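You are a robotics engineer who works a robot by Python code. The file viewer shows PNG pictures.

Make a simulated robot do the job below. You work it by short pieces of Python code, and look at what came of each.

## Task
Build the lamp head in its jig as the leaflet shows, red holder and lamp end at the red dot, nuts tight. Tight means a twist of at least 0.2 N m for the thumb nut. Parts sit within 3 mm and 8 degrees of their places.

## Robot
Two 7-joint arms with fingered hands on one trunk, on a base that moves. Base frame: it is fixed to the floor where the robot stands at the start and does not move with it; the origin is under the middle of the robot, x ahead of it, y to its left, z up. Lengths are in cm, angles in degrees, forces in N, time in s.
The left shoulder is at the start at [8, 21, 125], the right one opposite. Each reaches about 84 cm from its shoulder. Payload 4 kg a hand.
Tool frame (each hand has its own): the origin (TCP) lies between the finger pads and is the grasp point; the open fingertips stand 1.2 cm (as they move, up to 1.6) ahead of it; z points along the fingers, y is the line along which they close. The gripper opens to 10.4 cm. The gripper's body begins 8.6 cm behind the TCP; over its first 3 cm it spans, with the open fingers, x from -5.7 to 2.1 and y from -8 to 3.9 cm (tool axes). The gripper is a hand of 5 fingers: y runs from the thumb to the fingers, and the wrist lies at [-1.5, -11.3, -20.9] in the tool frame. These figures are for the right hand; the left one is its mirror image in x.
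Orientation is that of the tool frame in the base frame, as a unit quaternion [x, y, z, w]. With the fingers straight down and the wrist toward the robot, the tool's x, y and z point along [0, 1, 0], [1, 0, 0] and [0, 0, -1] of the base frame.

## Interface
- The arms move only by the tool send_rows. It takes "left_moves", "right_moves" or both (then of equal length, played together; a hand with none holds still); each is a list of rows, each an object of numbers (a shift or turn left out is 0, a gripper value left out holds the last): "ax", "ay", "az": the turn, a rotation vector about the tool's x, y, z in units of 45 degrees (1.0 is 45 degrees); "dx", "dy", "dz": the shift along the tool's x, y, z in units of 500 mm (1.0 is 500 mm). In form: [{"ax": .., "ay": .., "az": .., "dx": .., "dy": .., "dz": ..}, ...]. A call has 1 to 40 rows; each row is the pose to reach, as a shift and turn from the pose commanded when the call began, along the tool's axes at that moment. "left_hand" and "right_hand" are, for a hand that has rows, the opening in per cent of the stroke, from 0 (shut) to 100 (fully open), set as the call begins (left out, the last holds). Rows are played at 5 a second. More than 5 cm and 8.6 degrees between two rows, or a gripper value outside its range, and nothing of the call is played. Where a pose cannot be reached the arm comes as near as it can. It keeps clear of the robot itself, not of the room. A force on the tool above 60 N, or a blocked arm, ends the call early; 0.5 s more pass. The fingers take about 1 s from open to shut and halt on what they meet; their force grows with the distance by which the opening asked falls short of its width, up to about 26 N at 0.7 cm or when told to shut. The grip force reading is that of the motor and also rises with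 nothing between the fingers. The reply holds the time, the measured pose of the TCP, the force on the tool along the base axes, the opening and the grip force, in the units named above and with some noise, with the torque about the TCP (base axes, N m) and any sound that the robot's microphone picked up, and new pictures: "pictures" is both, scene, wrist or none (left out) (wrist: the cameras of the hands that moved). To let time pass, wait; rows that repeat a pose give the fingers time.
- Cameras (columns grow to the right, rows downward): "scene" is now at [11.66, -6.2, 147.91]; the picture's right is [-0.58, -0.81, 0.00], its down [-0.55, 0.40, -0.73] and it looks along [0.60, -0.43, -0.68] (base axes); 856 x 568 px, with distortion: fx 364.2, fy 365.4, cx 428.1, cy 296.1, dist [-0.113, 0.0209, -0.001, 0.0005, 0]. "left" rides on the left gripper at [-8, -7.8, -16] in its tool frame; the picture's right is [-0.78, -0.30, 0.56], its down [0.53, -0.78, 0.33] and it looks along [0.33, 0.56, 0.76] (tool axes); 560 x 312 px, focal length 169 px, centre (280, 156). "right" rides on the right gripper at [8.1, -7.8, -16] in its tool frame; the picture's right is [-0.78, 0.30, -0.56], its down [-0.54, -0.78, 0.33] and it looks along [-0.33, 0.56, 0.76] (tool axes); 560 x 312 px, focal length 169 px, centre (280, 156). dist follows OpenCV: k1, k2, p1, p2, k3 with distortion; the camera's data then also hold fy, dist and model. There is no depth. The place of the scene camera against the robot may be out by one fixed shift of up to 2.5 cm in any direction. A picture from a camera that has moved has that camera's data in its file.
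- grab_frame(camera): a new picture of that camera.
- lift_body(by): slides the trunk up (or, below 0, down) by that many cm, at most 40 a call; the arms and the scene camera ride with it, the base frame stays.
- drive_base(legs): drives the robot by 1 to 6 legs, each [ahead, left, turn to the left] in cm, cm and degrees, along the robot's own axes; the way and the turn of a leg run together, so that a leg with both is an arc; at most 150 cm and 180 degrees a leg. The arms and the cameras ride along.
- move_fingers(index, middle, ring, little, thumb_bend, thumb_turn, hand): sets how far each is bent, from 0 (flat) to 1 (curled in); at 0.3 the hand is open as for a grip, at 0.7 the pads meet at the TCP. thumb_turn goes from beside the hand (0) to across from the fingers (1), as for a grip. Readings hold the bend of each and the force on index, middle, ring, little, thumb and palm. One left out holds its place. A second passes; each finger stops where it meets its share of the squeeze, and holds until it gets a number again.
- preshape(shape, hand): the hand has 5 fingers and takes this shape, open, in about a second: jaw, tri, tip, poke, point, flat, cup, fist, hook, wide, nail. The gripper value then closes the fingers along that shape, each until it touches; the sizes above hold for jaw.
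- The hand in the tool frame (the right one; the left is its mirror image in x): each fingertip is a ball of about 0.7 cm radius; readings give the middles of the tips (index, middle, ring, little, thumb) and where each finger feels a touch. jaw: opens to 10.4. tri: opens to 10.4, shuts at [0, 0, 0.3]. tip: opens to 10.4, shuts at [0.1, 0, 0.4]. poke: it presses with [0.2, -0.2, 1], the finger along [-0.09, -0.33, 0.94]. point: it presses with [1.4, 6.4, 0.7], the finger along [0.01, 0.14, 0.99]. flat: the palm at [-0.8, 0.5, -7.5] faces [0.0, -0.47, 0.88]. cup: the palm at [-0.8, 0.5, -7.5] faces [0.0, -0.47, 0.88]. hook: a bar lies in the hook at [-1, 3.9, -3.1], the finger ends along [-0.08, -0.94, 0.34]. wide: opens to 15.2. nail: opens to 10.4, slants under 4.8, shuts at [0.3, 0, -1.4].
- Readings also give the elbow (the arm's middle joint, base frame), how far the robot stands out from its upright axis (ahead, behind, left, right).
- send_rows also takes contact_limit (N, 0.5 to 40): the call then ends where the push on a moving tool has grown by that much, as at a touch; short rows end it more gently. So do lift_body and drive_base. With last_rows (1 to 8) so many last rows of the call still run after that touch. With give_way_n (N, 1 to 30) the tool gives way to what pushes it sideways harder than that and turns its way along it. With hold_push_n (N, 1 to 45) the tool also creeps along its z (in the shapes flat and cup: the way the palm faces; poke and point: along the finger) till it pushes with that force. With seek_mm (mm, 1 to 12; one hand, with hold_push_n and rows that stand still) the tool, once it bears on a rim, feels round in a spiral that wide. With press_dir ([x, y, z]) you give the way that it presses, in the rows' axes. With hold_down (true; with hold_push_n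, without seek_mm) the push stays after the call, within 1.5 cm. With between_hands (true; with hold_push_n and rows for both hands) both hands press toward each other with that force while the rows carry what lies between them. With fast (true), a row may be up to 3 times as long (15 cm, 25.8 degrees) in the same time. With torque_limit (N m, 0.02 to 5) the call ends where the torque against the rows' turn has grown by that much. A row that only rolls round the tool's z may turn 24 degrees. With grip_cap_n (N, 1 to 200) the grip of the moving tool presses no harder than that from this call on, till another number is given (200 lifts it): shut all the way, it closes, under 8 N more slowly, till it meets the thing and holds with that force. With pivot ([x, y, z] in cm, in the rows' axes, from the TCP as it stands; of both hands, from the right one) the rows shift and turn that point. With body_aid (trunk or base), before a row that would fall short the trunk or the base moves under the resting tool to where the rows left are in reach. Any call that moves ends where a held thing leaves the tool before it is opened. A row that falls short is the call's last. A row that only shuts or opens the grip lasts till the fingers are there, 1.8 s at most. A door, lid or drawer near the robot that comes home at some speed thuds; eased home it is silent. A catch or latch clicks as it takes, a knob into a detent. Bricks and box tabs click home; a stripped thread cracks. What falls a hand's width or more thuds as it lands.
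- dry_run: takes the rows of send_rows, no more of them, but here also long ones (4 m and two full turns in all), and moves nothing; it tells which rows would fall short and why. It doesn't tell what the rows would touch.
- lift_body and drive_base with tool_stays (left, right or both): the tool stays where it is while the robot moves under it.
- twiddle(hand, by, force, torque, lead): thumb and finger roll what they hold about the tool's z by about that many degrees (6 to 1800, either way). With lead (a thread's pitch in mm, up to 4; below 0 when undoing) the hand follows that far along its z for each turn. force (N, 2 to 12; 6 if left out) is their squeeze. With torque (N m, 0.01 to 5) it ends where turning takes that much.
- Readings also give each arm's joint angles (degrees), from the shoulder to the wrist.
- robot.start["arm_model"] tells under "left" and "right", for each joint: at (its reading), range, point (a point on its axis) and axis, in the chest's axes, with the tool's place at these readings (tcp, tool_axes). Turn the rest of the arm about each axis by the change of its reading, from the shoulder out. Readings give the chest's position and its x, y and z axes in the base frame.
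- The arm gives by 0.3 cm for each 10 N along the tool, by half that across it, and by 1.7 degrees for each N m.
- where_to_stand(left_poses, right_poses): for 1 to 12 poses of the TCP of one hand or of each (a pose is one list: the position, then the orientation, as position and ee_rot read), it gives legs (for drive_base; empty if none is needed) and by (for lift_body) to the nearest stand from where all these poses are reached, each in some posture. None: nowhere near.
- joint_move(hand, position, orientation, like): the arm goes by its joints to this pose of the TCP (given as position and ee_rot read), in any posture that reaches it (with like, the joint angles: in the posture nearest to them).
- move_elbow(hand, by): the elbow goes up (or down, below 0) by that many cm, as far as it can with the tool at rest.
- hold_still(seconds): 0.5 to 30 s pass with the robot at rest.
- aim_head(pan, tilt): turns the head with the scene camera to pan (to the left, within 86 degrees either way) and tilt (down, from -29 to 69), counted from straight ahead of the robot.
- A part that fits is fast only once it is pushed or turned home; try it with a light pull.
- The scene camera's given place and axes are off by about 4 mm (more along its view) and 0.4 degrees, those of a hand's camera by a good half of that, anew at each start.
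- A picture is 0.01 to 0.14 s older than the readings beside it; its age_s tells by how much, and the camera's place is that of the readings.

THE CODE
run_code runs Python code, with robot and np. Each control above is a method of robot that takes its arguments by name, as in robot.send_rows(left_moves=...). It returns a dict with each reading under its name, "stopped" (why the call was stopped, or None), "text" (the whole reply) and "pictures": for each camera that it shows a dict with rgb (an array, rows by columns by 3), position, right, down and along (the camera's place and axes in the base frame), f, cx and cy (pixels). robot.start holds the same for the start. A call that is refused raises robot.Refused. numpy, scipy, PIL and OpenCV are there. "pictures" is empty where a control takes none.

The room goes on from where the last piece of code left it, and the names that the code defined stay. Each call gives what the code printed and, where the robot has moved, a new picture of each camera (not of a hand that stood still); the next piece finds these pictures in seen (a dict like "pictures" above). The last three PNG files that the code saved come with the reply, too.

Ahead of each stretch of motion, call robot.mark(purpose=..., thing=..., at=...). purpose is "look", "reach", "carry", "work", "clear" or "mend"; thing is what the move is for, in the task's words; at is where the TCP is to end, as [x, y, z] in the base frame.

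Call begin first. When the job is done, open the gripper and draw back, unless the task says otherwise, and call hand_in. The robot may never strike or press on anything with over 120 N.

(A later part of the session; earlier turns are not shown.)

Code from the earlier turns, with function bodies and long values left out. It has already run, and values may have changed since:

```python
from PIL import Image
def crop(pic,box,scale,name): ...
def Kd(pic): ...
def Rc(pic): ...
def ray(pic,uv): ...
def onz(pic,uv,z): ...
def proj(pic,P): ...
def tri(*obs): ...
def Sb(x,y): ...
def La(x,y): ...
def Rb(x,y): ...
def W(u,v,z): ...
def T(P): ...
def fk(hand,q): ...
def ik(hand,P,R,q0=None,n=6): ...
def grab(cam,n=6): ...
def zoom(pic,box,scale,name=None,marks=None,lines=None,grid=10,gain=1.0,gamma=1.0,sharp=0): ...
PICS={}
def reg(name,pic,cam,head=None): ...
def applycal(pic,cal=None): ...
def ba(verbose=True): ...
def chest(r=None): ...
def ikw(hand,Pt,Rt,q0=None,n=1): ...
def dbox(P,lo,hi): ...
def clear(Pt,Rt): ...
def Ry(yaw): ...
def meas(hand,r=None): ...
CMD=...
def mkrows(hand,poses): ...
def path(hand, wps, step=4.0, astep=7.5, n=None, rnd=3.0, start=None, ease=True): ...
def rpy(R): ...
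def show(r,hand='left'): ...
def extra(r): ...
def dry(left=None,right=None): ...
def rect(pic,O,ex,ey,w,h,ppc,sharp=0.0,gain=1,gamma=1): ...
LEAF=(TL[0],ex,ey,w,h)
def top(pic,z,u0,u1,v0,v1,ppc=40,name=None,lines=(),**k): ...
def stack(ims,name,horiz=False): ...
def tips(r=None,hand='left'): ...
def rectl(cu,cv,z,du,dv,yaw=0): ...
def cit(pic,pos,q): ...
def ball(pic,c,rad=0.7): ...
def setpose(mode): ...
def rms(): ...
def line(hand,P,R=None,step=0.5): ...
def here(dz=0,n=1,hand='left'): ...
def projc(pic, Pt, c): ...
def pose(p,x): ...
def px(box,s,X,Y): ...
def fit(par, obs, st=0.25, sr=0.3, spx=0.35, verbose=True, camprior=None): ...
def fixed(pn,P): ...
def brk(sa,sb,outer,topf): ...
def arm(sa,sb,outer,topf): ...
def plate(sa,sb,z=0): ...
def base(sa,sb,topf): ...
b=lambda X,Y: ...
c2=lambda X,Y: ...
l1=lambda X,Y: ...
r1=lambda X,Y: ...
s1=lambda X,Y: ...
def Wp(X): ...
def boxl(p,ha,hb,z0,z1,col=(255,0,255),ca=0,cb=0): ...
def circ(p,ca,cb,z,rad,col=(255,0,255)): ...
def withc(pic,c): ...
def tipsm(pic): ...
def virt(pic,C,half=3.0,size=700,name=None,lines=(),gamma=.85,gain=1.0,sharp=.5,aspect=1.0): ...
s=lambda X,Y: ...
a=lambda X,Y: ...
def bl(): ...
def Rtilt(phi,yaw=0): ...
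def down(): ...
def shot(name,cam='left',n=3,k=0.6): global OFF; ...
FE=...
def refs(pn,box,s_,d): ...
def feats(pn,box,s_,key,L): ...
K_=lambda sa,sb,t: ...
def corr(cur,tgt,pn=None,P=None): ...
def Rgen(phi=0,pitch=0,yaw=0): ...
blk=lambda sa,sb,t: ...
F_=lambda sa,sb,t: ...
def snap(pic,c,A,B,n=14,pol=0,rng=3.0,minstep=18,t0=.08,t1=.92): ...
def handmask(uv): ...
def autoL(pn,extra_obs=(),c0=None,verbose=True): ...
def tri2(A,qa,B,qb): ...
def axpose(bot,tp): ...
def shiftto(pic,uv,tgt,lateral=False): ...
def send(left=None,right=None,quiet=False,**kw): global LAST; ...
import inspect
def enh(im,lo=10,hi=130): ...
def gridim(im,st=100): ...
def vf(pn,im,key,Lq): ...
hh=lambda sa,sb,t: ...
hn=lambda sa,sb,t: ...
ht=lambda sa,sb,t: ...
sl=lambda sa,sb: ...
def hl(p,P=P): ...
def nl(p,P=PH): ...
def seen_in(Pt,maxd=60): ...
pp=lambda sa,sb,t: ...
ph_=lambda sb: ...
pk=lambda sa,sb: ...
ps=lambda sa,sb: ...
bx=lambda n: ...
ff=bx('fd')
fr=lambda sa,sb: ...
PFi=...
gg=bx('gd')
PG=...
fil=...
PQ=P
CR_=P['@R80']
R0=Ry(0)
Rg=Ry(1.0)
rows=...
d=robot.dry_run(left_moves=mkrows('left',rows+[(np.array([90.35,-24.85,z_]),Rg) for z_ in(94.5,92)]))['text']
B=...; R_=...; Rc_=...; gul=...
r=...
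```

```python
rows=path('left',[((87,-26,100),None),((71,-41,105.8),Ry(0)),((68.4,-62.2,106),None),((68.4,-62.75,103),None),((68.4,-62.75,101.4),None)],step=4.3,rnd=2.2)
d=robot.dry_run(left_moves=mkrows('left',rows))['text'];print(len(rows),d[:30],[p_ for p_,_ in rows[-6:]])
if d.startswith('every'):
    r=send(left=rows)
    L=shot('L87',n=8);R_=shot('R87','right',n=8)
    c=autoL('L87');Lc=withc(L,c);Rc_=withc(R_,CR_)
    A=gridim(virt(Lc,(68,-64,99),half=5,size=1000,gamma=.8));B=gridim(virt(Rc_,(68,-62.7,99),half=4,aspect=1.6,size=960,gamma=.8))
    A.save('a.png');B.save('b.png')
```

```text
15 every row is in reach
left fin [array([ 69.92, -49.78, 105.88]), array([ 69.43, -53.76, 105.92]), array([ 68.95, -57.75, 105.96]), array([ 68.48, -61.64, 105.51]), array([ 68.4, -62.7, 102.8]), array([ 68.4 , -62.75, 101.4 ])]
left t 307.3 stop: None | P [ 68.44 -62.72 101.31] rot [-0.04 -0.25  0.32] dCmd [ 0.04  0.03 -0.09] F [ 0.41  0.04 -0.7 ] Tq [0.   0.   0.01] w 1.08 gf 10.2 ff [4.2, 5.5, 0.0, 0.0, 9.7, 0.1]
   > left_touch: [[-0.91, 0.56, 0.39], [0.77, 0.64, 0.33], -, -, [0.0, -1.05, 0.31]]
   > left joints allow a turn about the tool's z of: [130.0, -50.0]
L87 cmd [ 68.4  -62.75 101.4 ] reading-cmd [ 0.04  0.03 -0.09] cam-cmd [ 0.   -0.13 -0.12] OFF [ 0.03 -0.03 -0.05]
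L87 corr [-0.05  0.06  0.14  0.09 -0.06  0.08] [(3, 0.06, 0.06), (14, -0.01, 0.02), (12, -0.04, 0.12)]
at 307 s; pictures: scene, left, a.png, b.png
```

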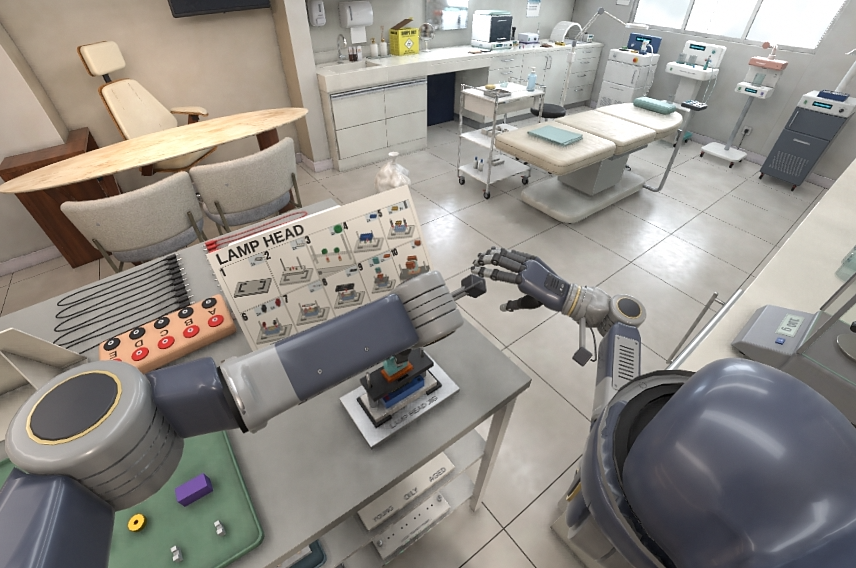

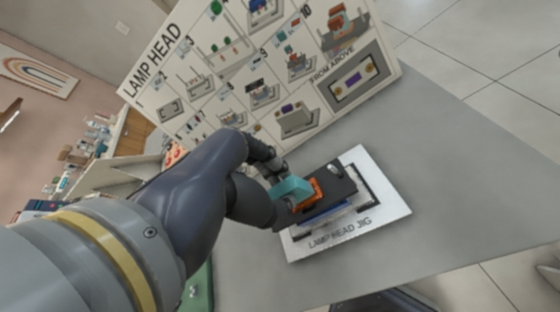

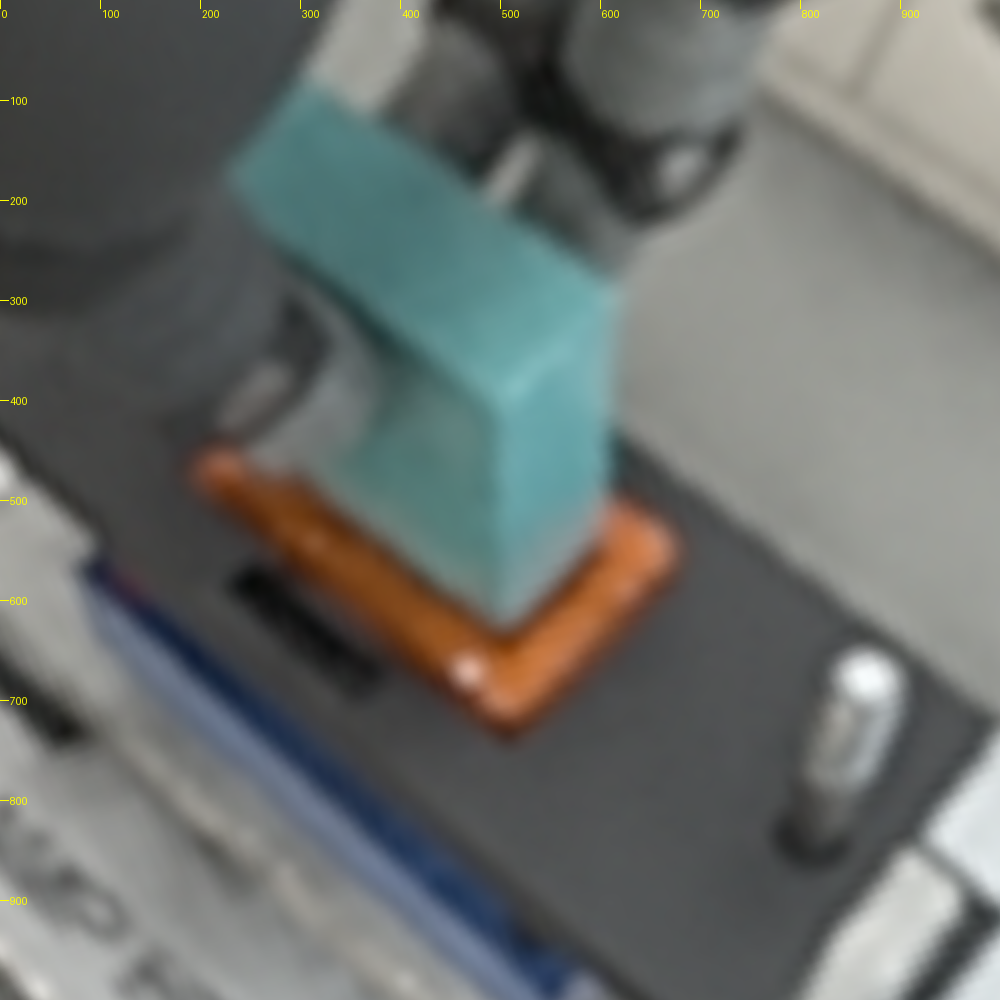

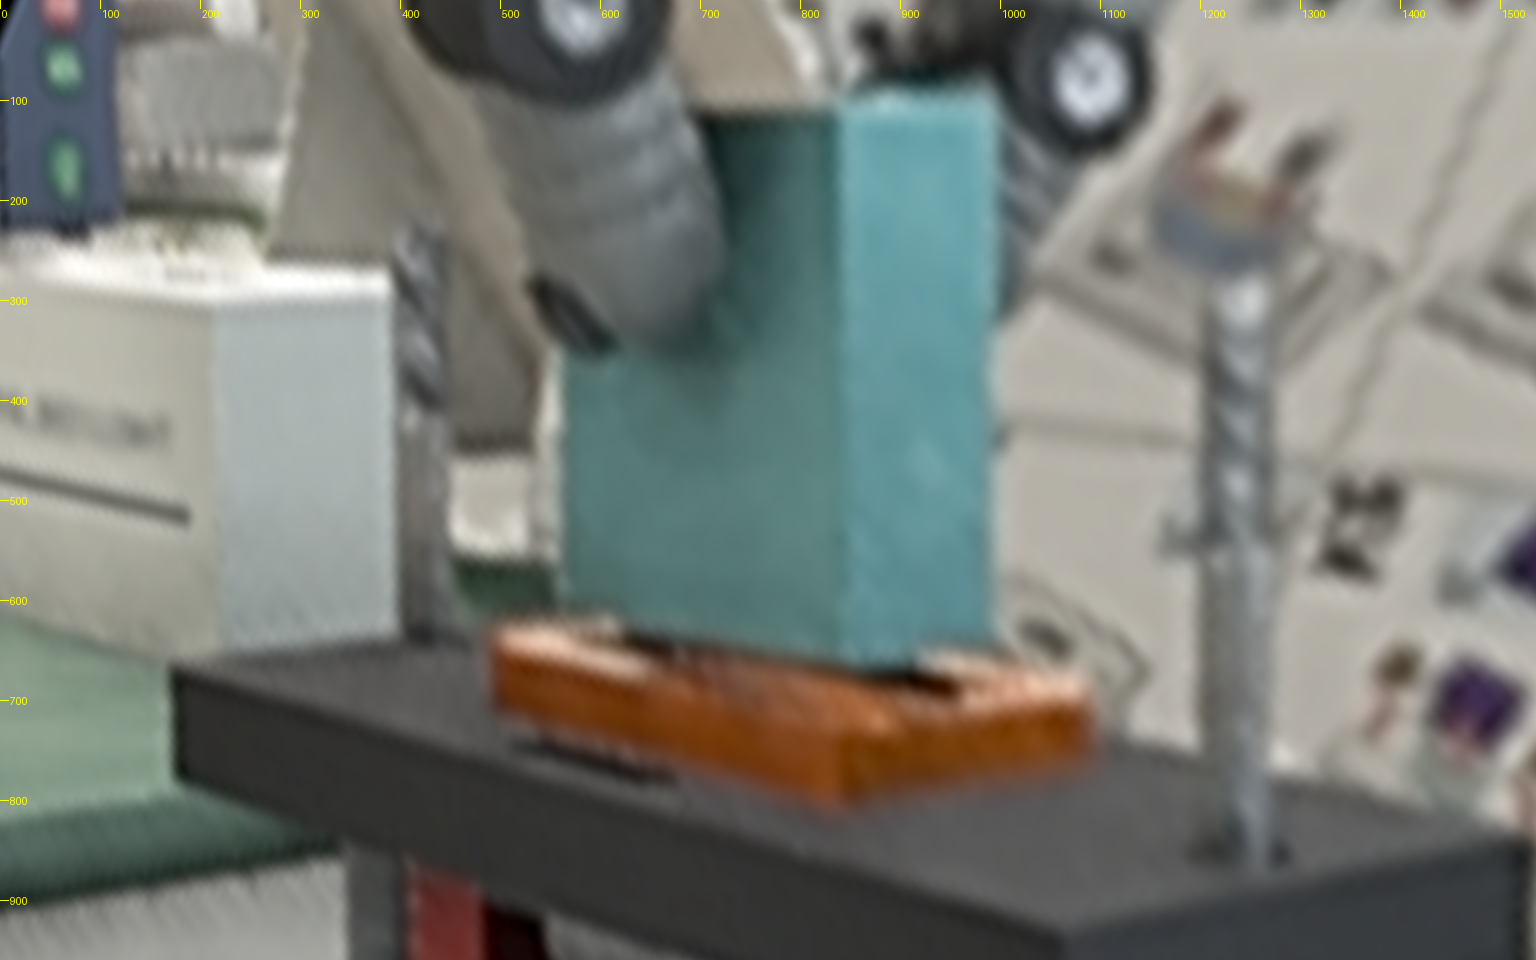

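```python
fv=lambda sa,sb:(lambda P:[sa*P['fd'][0],sb*P['fd'][1],P['fpz']])
oG=vf('L87',A,'G',[(gg(1,-1,1),(625,292)),(gg(-1,-1,1),(505,402)),(gg(-1,-1,0),(500,630)),(gg(1,-1,0),(608,522)),((gg(1,1,1),gg(1,-1,1)),[(320,82),(490,205)]),((gg(-1,1,1),gg(-1,-1,1)),[(245,215),(380,318)]),((gg(-1,1,0),gg(-1,-1,0)),[(320,490),(420,570)])])
oG+=vf('R87',B,'G',[(gg(-1,-1,1),(842,108)),(gg(1,-1,1),(1000,100)),(gg(-1,-1,0),(845,668)),(gg(1,-1,0),(995,648)),(gg(-1,1,0),(560,610)),((gg(-1,1,0),gg(-1,1,1)),[(560,400)])])
oF=vf('L87',A,'F',[(ff(1,-1,1),(685,545)),(ff(-1,1,1),(190,468)),(fv(-1,-1),(510,745)),(ff(-1,-1,1),(508,718))])
oF+=vf('R87',B,'F',[(ff(-1,1,1),(490,640)),(fv(-1,1),(492,705)),(ff(-1,-1,1),(843,730)),(fv(-1,-1),(843,810)),(ff(1,-1,1),(1093,692)),(fv(1,-1),(1093,760))])
oP=vf('R87',B,'PL',[(pp(-1,1,1),(172,672)),(pp(-1,1,0),(175,778)),(pp(-1,-1,1),(1066,938)),(pp(1,-1,1),(1530,838)),(ph_(-1),(1242,853))])+vf('L87',A,'PL',[(ph_(-1),(812,833)),((pp(1,1,1),pp(1,-1,1)),[(640,445),(980,703)]),(ps(-1,1),(232,575)),(ps(-1,-1),(380,688))])
oRod=[('R87',(lambda P:(FE['rR0'],FE['rR1'])),np.array([B.back(1240,330),B.back(1235,750)])),('R87',(lambda P:(FE['rL0'],FE['rL1'])),np.array([B.back(420,300),B.back(425,580)]))]
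PF={k:(PQ[k],.02) for k in('pa','pb','ph','hb5','ka','kb')};PF.update(ca=(1.85,.02),cb=(1.02,.02))
P=fit({**PF,'fd':([1.33,2.48,.85],[.02,.02,.01]),'fpz':(.25,.1),'gd':([.78,1.97,4.15],[.1,.05,.1]),'PL':([68.15,-62.68,95.7,0,0,0],[.15,.15,.1,.3,.5,1]),'F':([68.2,-62.65,96.5,0,0,0],[.3,.3,.3,.4,.4,1.5]),'G':([68.2,-62.7,97.8,0,0,0],[.5,.5,.5,5,5,5])},oG+oF+oP+oRod,camprior={'L87':(c,np.array([.04]*3+[.05]*3)),'R87':(CR_,np.array([.1]*3+[.05]*3))})
Lc=fixed('L87',P);Rc_=fixed('R87',P)
stack([virt(x,(68,-62.7,99),half=4,size=800,gamma=.7,lines=[(l,(0,255,0)) for l,_ in fil(P['F'],{**P,'fr':PFi['fr']})]+boxl(P['G'],*P['gd'][:2],0,P['gd'][2])) for x in(Lc,Rc_)],'a.png',True)
```

```text
pa 2.36 +- 0.02
pb 6.25 +- 0.02
ph 1.04 +- 0.02
hb5 5.5 +- 0.02
ka 1.36 +- 0.02
kb 2.52 +- 0.02
ca 1.85 +- 0.02
cb 1.03 +- 0.02
fd [1.33 2.43 0.85] +- [0.01 0.03 0.01]
fpz 0.26 +- 0.03
gd [0.8  1.94 4.37] +- [0.01 0.03 0.04]
PL [ 68.13 -62.63  95.68   0.03  -0.17   0.58] +- [0.04 0.05 0.07 0.17 0.39 0.21]
F [ 68.09 -62.77  96.56   0.22  -0.03   0.93] +- [0.04 0.06 0.07 0.31 0.36 0.47]
G [ 68.12 -62.58  97.71  -0.64   0.52   1.51] +- [0.04 0.06 0.07 0.48 0.44 0.54]
@L87 [-0.07  0.1   0.15  0.11 -0.05  0.08] +- [0.03 0.04 0.04 0.05 0.05 0.05]
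@R87 [ 0.    0.06 -0.11 -0.25 -0.37 -0.12] +- [0.05 0.06 0.06 0.05 0.05 0.05]
res [('L87', 0.3), ('L87', 0.4), ('L87', 0.1), ('L87', 0.5), ('L87', 0.3), ('L87', 0.1), ('L87', 0.2), ('R87', 0.3), ('R87', 0.3), ('R87', 0.1), ('R87', 0.2), ('R87', 0.0), ('R87', 0.1), ('L87', 0.5), ('L87', 1.2), ('L87', 0.2), ('L87', 0.4), ('R87', 0.1), ('R87', 0.3), ('R87', 0.1), ('R87', 0.3), ('R87', 0.3), ('R87', 0.2), ('R87', 0.1), ('R87', 0.1), ('R87', 0.3), ('R87', 0.3), ('R87', 0.5), ('L87', 0.1), ('L87', 0.1), ('L87', 0.5), ('L87', 0.3), ('R87', 0.4), ('R87', 0.2)]
at 307 s; pictures: a.png
```

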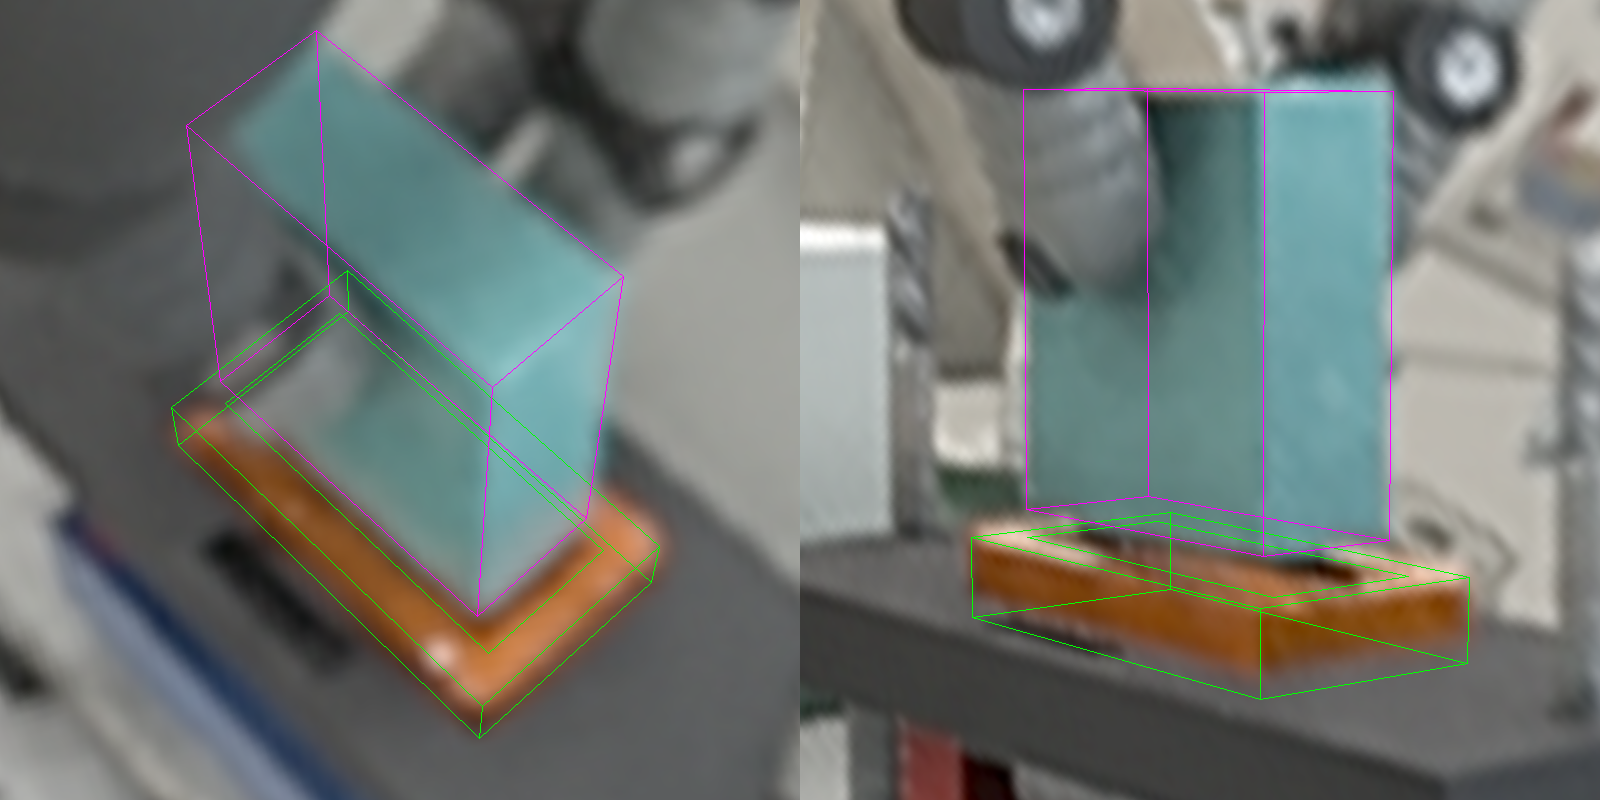

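```python
PG2=P;CR_=P['@R87']
tg=np.r_[68.12,-62.69,P['G'][2],-0.2,0.2,0.8]
Pn,Rn=corr(P['G'],tg,'L87',P);print(Pn,rpy(Rn))
rows=[(Pn+[0,0,-dz],Rn) for dz in(0.05,0.2,0.35,0.5,0.65,0.8,0.95)]
r=send(left=rows,contact_limit=2.5)
print('descended',Pn[2]-CMD['left'][0][2])
L=shot('L88',n=8);R_=shot('R88','right',n=8)
c=autoL('L88');Lc=withc(L,c);Rc_=withc(R_,CR_)
GT=np.r_[68.12,-62.69,97.1,0,0,.8]
stack([virt(x,(68,-62.7,99),half=4,size=800,gamma=.7,lines=boxl(GT,*P['gd'][:2],0,P['gd'][2])) for x in(Lc,Rc_)],'a.png',True)
B=gridim(enh(virt(Rc_,(68,-62.7,97),half=2.2,aspect=2.2,size=700,gamma=1),10,190));B.save('b.png')
```

```text
[ 68.38 -62.89 101.4 ] [ 0.44 -0.32 -0.71]
left t 309.2 stop: stopped in row 7 (left hand): the force on the tool changed by as much as was asked; the commanded pose now lies on the row's line, as far along as the tool got | P [ 68.48 -62.93 100.8 ] rot [ 0.56 -0.4  -0.66] dCmd [ 0.1  -0.03 -0.05] F [-0.54  0.02 -0.4 ] Tq [ 0.    0.   -0.01] w 0.99 gf 9.8 ff [4.4, 5.7, 0.0, 0.1, 9.9, 0.0]
   > left_touch: [[-0.88, 0.65, 0.42], [0.85, 0.53, 0.46], -, -, [-0.1, -1.17, 0.32]]
   > left joints allow a turn about the tool's z of: [130.0, -50.0]
   > stopped in row 7 (left hand): the force on the tool changed by as much as was asked; the commanded pose now lies on the row's line, as far along as the tool got
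descended 0.5522742326572398
L88 cmd [ 68.38 -62.89 100.85] reading-cmd [ 0.1  -0.03 -0.05] cam-cmd [ 0.05 -0.09 -0.04] OFF [ 0.06 -0.05 -0.04]
L88 corr [-0.05  0.16  0.15  0.15 -0.06  0.11] [(4, 0.0, 0.1), (14, -0.0, 0.01), (13, 0.0, 0.1)]
at 309 s; pictures: scene, left, a.png, b.png
```

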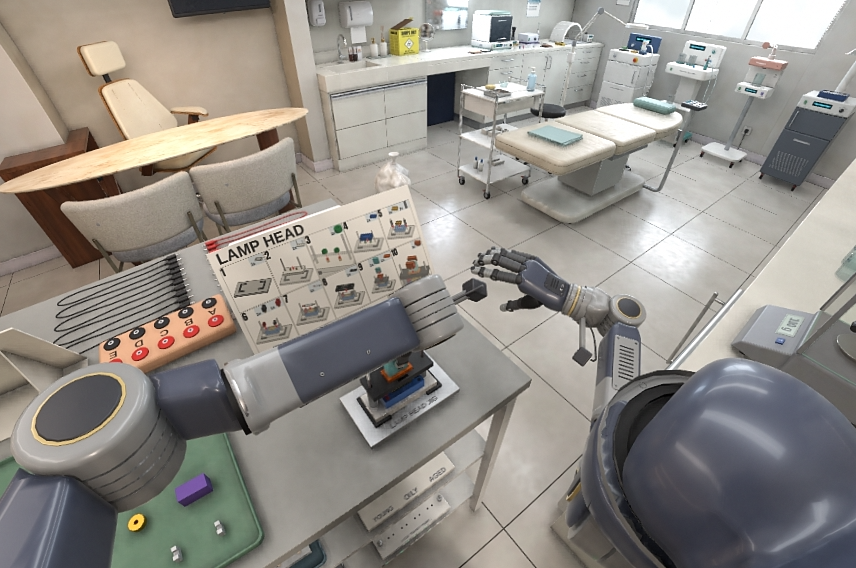

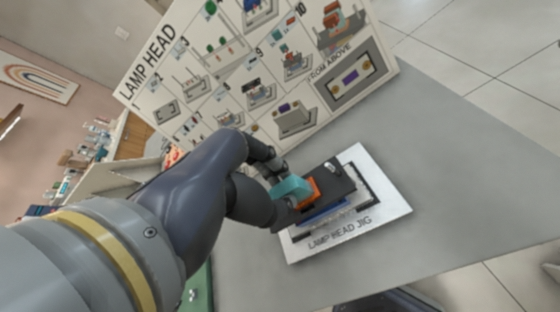

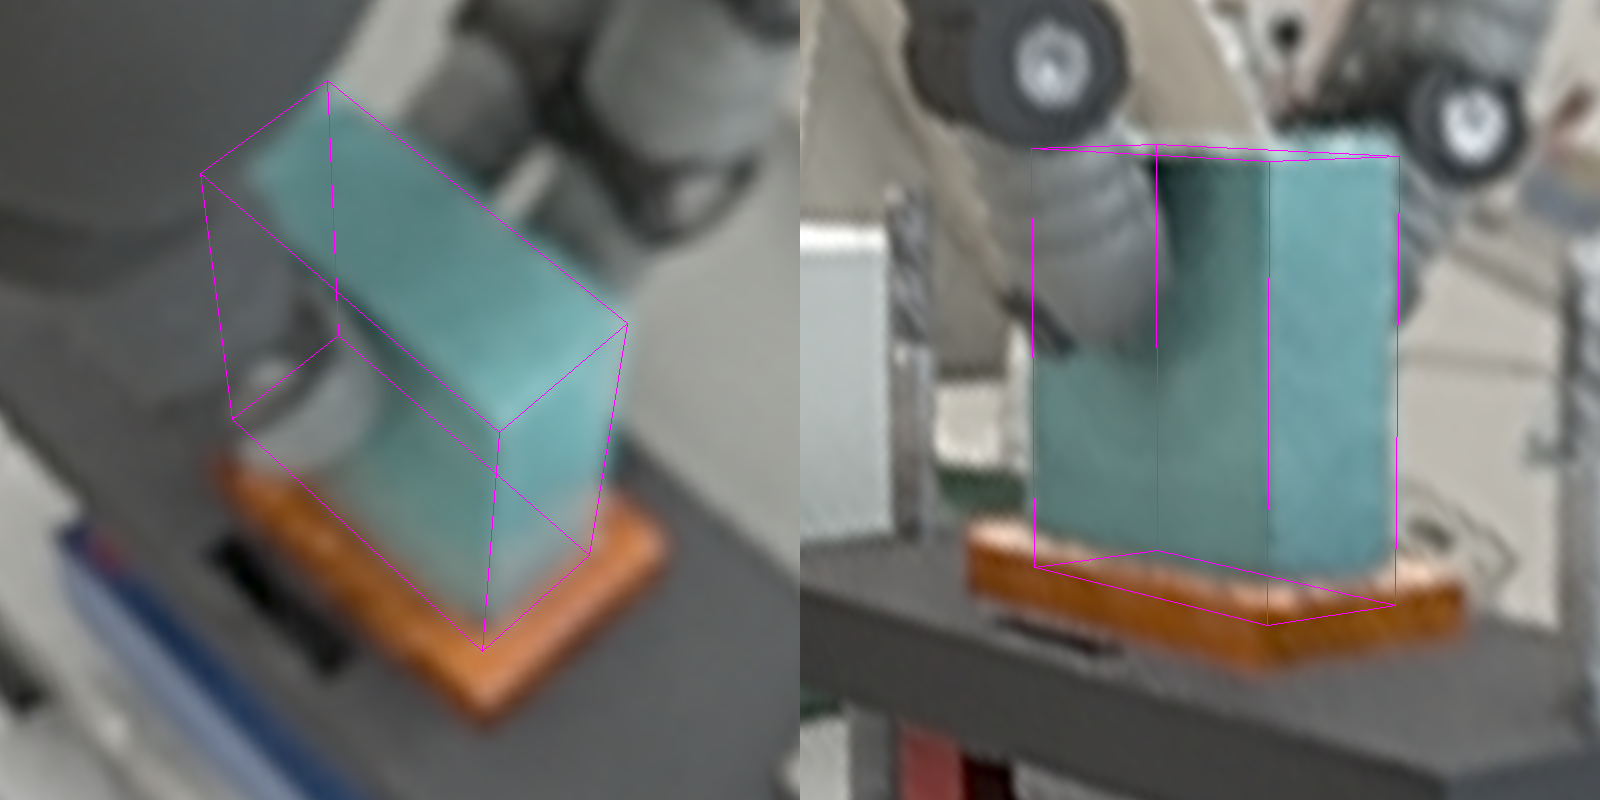

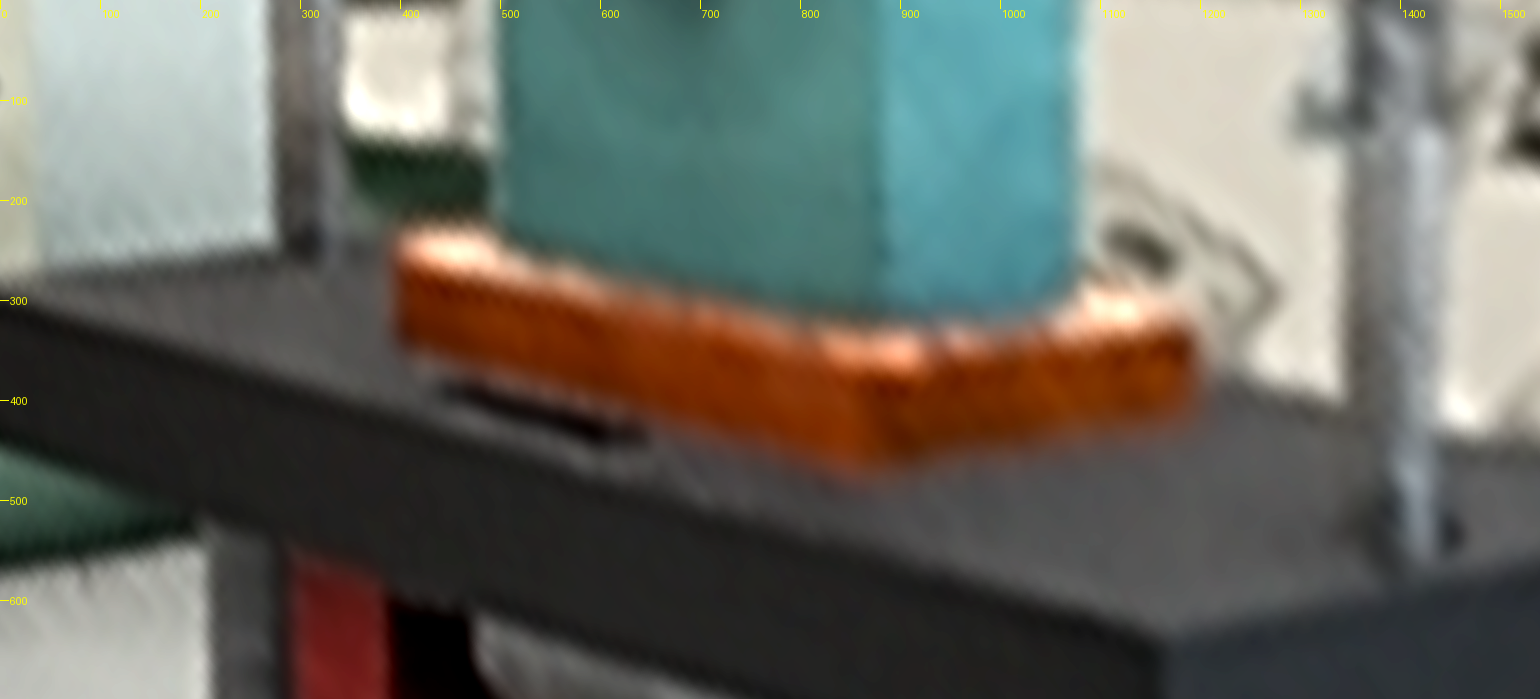

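```python
print([x[0::3] for x in seen_in((64,3,90.5),35)]);print([x[0::3] for x in seen_in((64,-4.7,90.5),35)])
ks=[('L54',3),('L61',3),('L62',3),('L55',-4.7),('L49',3),('L44',-4.7)]
imsC={k:gridim(virt(PICS[k],(64,v_,90.5),half=2.6,size=500,gamma=.9)) for k,v_ in ks}
o=Image.new('RGB',(1500,1000))
for i,im in enumerate(imsC.values()): o.paste(im,((i%3)*500,(i//3)*500))
o.save('a.png')
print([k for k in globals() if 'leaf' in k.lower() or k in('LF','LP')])
zoom(PICS['L71'],(255,0,355,60),14,'b.png')
zoom(PICS['R88'],(0,0,560,312),2.5,'c.png')
```

```text
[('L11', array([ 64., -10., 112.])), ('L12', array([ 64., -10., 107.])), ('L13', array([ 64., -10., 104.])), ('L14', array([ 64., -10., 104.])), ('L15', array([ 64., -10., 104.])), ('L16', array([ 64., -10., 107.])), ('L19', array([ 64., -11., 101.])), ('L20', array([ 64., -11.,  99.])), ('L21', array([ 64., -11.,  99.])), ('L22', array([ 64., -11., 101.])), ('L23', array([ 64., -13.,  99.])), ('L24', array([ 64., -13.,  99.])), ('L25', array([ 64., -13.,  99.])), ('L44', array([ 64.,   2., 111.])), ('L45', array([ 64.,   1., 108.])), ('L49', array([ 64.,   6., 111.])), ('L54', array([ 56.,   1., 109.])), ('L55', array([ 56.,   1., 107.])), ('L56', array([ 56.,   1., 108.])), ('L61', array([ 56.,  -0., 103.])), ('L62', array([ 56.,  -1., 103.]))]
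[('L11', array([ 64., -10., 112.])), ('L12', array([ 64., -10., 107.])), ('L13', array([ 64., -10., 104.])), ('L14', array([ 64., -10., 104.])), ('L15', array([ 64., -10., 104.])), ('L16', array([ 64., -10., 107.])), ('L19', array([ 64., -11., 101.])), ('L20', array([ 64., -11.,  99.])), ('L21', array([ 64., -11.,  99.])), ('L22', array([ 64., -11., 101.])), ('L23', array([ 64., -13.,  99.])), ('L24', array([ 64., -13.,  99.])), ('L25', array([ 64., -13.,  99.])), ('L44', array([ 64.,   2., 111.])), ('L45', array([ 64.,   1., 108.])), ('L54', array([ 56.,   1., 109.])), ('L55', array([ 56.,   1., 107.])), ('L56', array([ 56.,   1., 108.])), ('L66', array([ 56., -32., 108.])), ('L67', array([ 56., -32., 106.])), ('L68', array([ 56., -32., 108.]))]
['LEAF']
at 309 s; pictures: a.png, b.png, c.png
```

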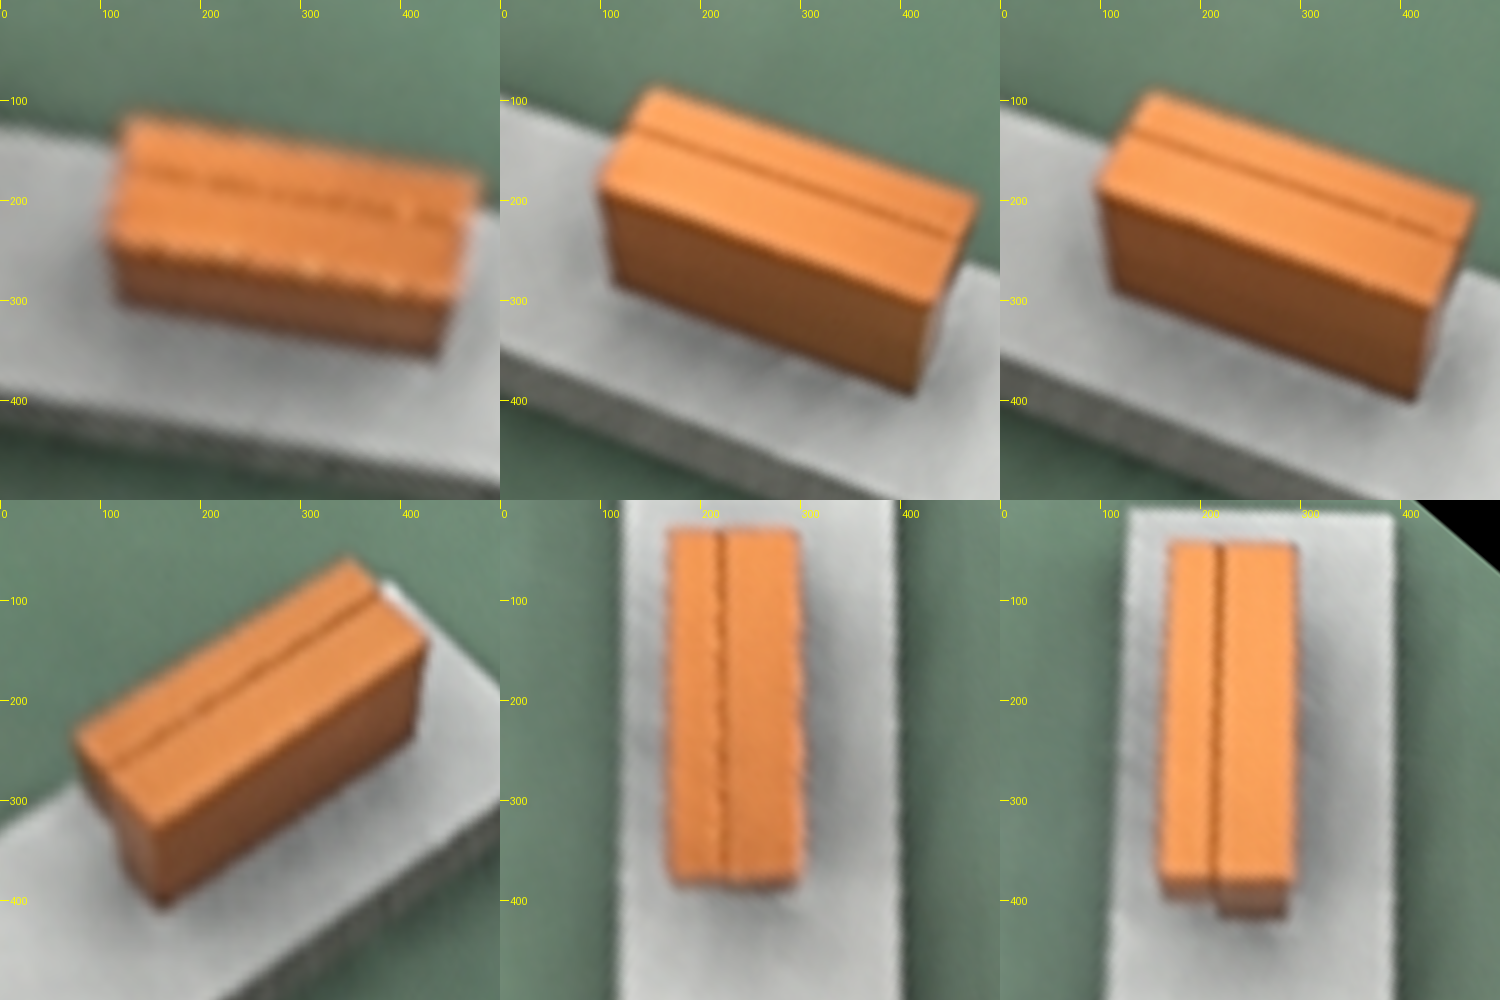

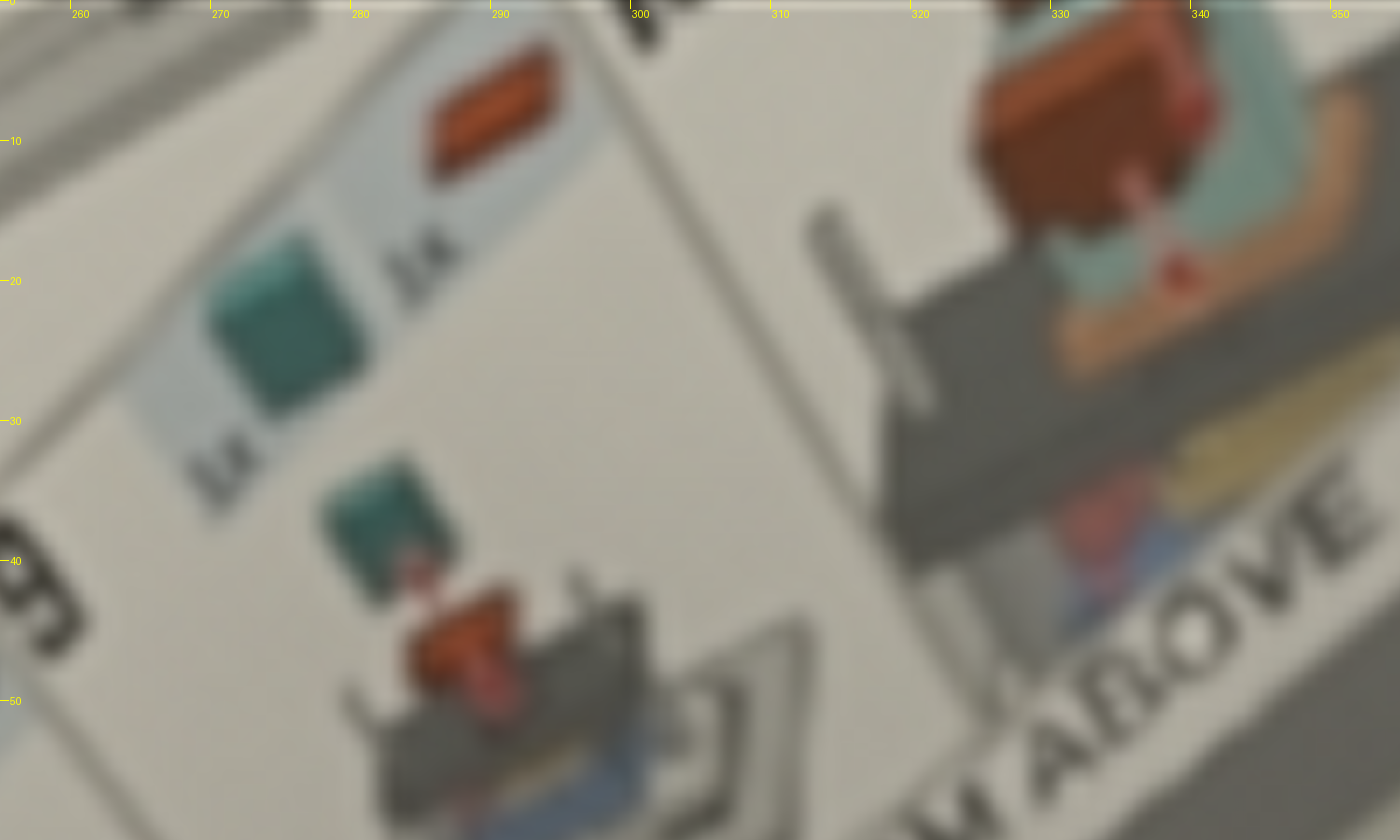

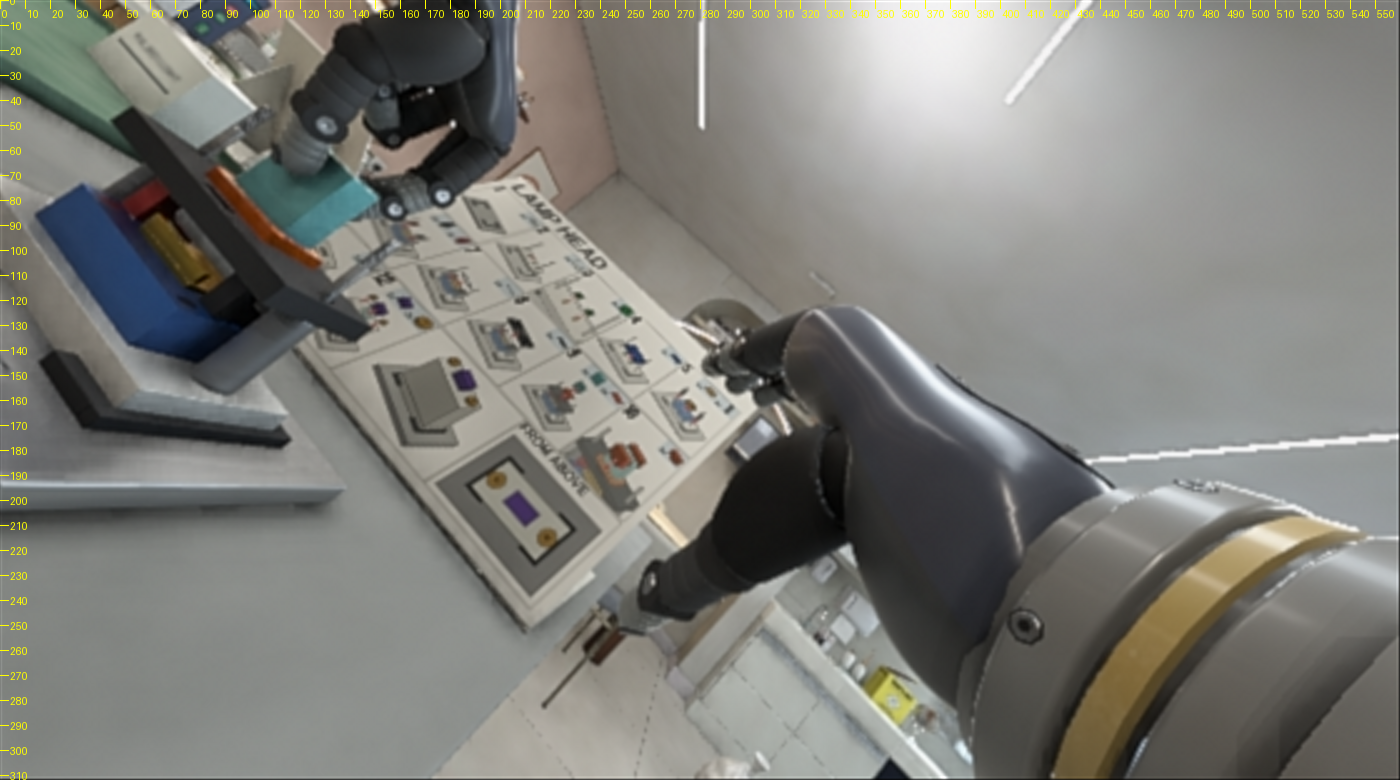

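```python
print(LEAF)
ks2=[('L20',3),('L25',-4.7),('L20',-4.7),('L66',-4.7)]
imsD={k+str(v_):gridim(virt(PICS[k],(64,v_,90.5),half=2.6,size=600,gamma=.9)) for k,v_ in ks2}
o=Image.new('RGB',(1200,1200))
for i,im in enumerate(imsD.values()): o.paste(im,((i%2)*600,(i//2)*600))
o.save('a.png')
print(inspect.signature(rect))
```

```text
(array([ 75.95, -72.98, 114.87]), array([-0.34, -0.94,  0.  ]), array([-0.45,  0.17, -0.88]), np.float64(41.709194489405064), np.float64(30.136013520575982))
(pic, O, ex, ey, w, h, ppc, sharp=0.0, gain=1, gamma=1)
at 309 s; pictures: a.png
```

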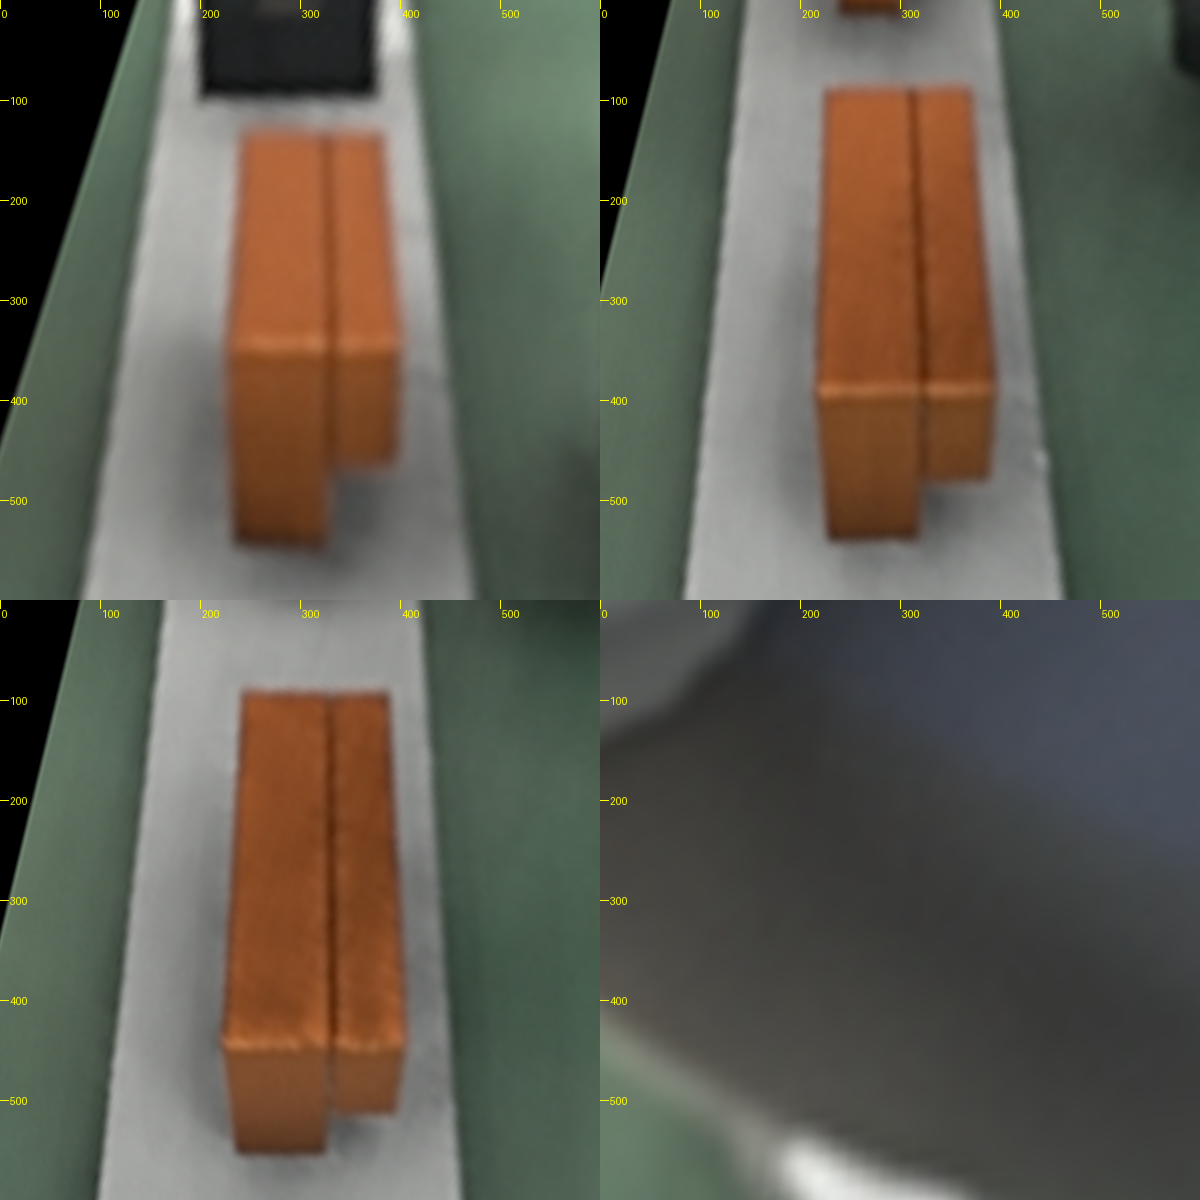

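```python
cb_=lambda sa,sb,t:(lambda P:[sa*P['cd'][0],sb*P['cd'][1],t*P['cd'][2]])
cl_=lambda sb,t:(lambda P:[P['cd'][0]+P['ld'][0],sb*P['cd'][1],P['cd'][2]*t+(1-t)*P['ld'][1]])
o=vf('L20',imsD['L203'],'C1',[(cb_(-1,1,1),(240,130)),(cl_(1,1),(386,130)),(cb_(-1,-1,1),(226,344)),(cb_(1,-1,1),(331,344)),(cl_(-1,1),(404,344)),(cb_(-1,-1,0),(231,549)),(cb_(1,-1,0),(330,549)),(cl_(-1,0),(398,468))])
o+=vf('L20',imsD['L20-4.7'],'C2',[(cb_(-1,1,1),(240,90)),(cl_(1,1),(390,92)),(cb_(-1,-1,1),(221,443)),(cb_(1,-1,1),(332,443)),(cl_(-1,1),(407,443)),(cb_(-1,-1,0),(235,554)),(cb_(1,-1,0),(328,554)),(cl_(-1,0),(396,514))])
o+=vf('L25',imsD['L25-4.7'],'C2',[(cb_(-1,1,1),(224,88)),(cl_(1,1),(372,88)),(cb_(-1,-1,1),(215,389)),(cb_(1,-1,1),(323,389)),(cl_(-1,1),(397,389)),(cb_(-1,-1,0),(227,541)),(cb_(1,-1,0),(320,541)),(cl_(-1,0),(390,482))])
o+=vf('L61',imsC['L61'],'C1',[(cb_(-1,1,1),(94,184)),(cl_(1,1),(152,85)),(cl_(-1,1),(480,198)),(cb_(-1,-1,1),(428,305)),(cb_(-1,1,0),(111,287)),(cb_(-1,-1,0),(415,399))])
o+=vf('L54',imsC['L54'],'C1',[(cb_(-1,1,1),(103,245)),(cl_(1,1),(127,112)),(cl_(-1,1),(483,176)),(cb_(-1,-1,1),(455,298)),(cb_(-1,1,0),(114,303)),(cb_(-1,-1,0),(440,362))])
o+=vf('L55',imsC['L55'],'C2',[(cb_(-1,1,1),(156,328)),(cl_(1,1),(74,232)),(cl_(-1,1),(350,54)),(cb_(-1,-1,1),(431,143)),(cb_(-1,1,0),(160,414)),(cb_(-1,-1,0),(415,238))])
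o+=vf('L44',imsC['L44'],'C2',[(cb_(-1,1,1),(297,380)),(cl_(1,1),(158,378)),(cl_(-1,1),(169,42)),(cb_(-1,-1,1),(298,43)),(cb_(-1,1,0),(288,420))])
PC=fit({'C1':([63.8,3,89.7,0,0,0],[.5,.5,.15,.3,.3,2]),'C2':([63.8,-4.7,89.7,0,0,0],[.5,.8,.15,.3,.3,2]),'cd':([.4,1.75,1.6],.3),'ld':([.55,.65],.2)},o,st=.12,sr=.15)
O_,ex_,ey_,w_,h_=LEAF
ims=[]
for k in('L71','L83','L87','R88'):
    ims.append(Image.fromarray(rect(PICS[k],O_+ex_*w_*.78+ey_*h_*.36,ex_,ey_,w_*.22,h_*.33,60,sharp=.6)))
stack(ims[:3],'a.png',True)
```

```text
C1 [63.82  2.59 89.66  0.04 -0.25  0.1 ] +- [0.06 0.07 0.08 0.23 0.26 0.24]
C2 [63.83 -4.8  89.61 -0.03 -0.19  0.22] +- [0.06 0.06 0.08 0.19 0.19 0.15]
cd [0.39 1.75 1.92] +- [0.   0.01 0.02]
ld [0.54 0.77] +- [0.01 0.02]
@L20 [-0.03  0.06  0.08  0.04  0.01  0.  ] +- [0.06 0.07 0.06 0.13 0.13 0.12]
@L25 [ 0.08 -0.    0.01  0.   -0.05  0.06] +- [0.06 0.08 0.07 0.14 0.14 0.13]
@L44 [-0.08  0.03  0.    0.02  0.05 -0.11] +- [0.07 0.07 0.09 0.14 0.14 0.14]
@L54 [ 0.03 -0.01 -0.06 -0.01  0.04 -0.02] +- [0.07 0.08 0.1  0.14 0.14 0.14]
@L55 [ 0.01  0.03  0.05 -0.01  0.04  0.02] +- [0.07 0.07 0.08 0.14 0.14 0.14]
@L61 [-0.02 -0.08 -0.01 -0.01  0.04  0.01] +- [0.07 0.07 0.08 0.14 0.14 0.14]
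res [('L20', 0.1), ('L20', 0.1), ('L20', 0.1), ('L20', 0.0), ('L20', 0.0), ('L20', 0.1), ('L20', 0.1), ('L20', 0.2), ('L20', 0.1), ('L20', 0.1), ('L20', 0.1), ('L20', 0.1), ('L20', 0.1), ('L20', 0.1), ('L20', 0.1), ('L20', 0.2), ('L25', 0.1), ('L25', 0.2), ('L25', 0.2), ('L25', 0.1), ('L25', 0.2), ('L25', 0.2), ('L25', 0.3), ('L25', 0.1), ('L61', 0.2), ('L61', 0.2), ('L61', 0.3), ('L61', 0.6), ('L61', 0.1), ('L61', 0.2), ('L54', 0.7), ('L54', 0.4), ('L54', 0.4), ('L54', 0.2), ('L54', 0.2), ('L54', 0.2), ('L55', 0.3), ('L55', 0.1), ('L55', 0.4), ('L55', 0.4), ('L55', 0.2), ('L55', 0.2), ('L44', 0.4), ('L44', 0.1), ('L44', 0.2), ('L44', 0.1), ('L44', 0.2)]
at 309 s; pictures: a.png
```

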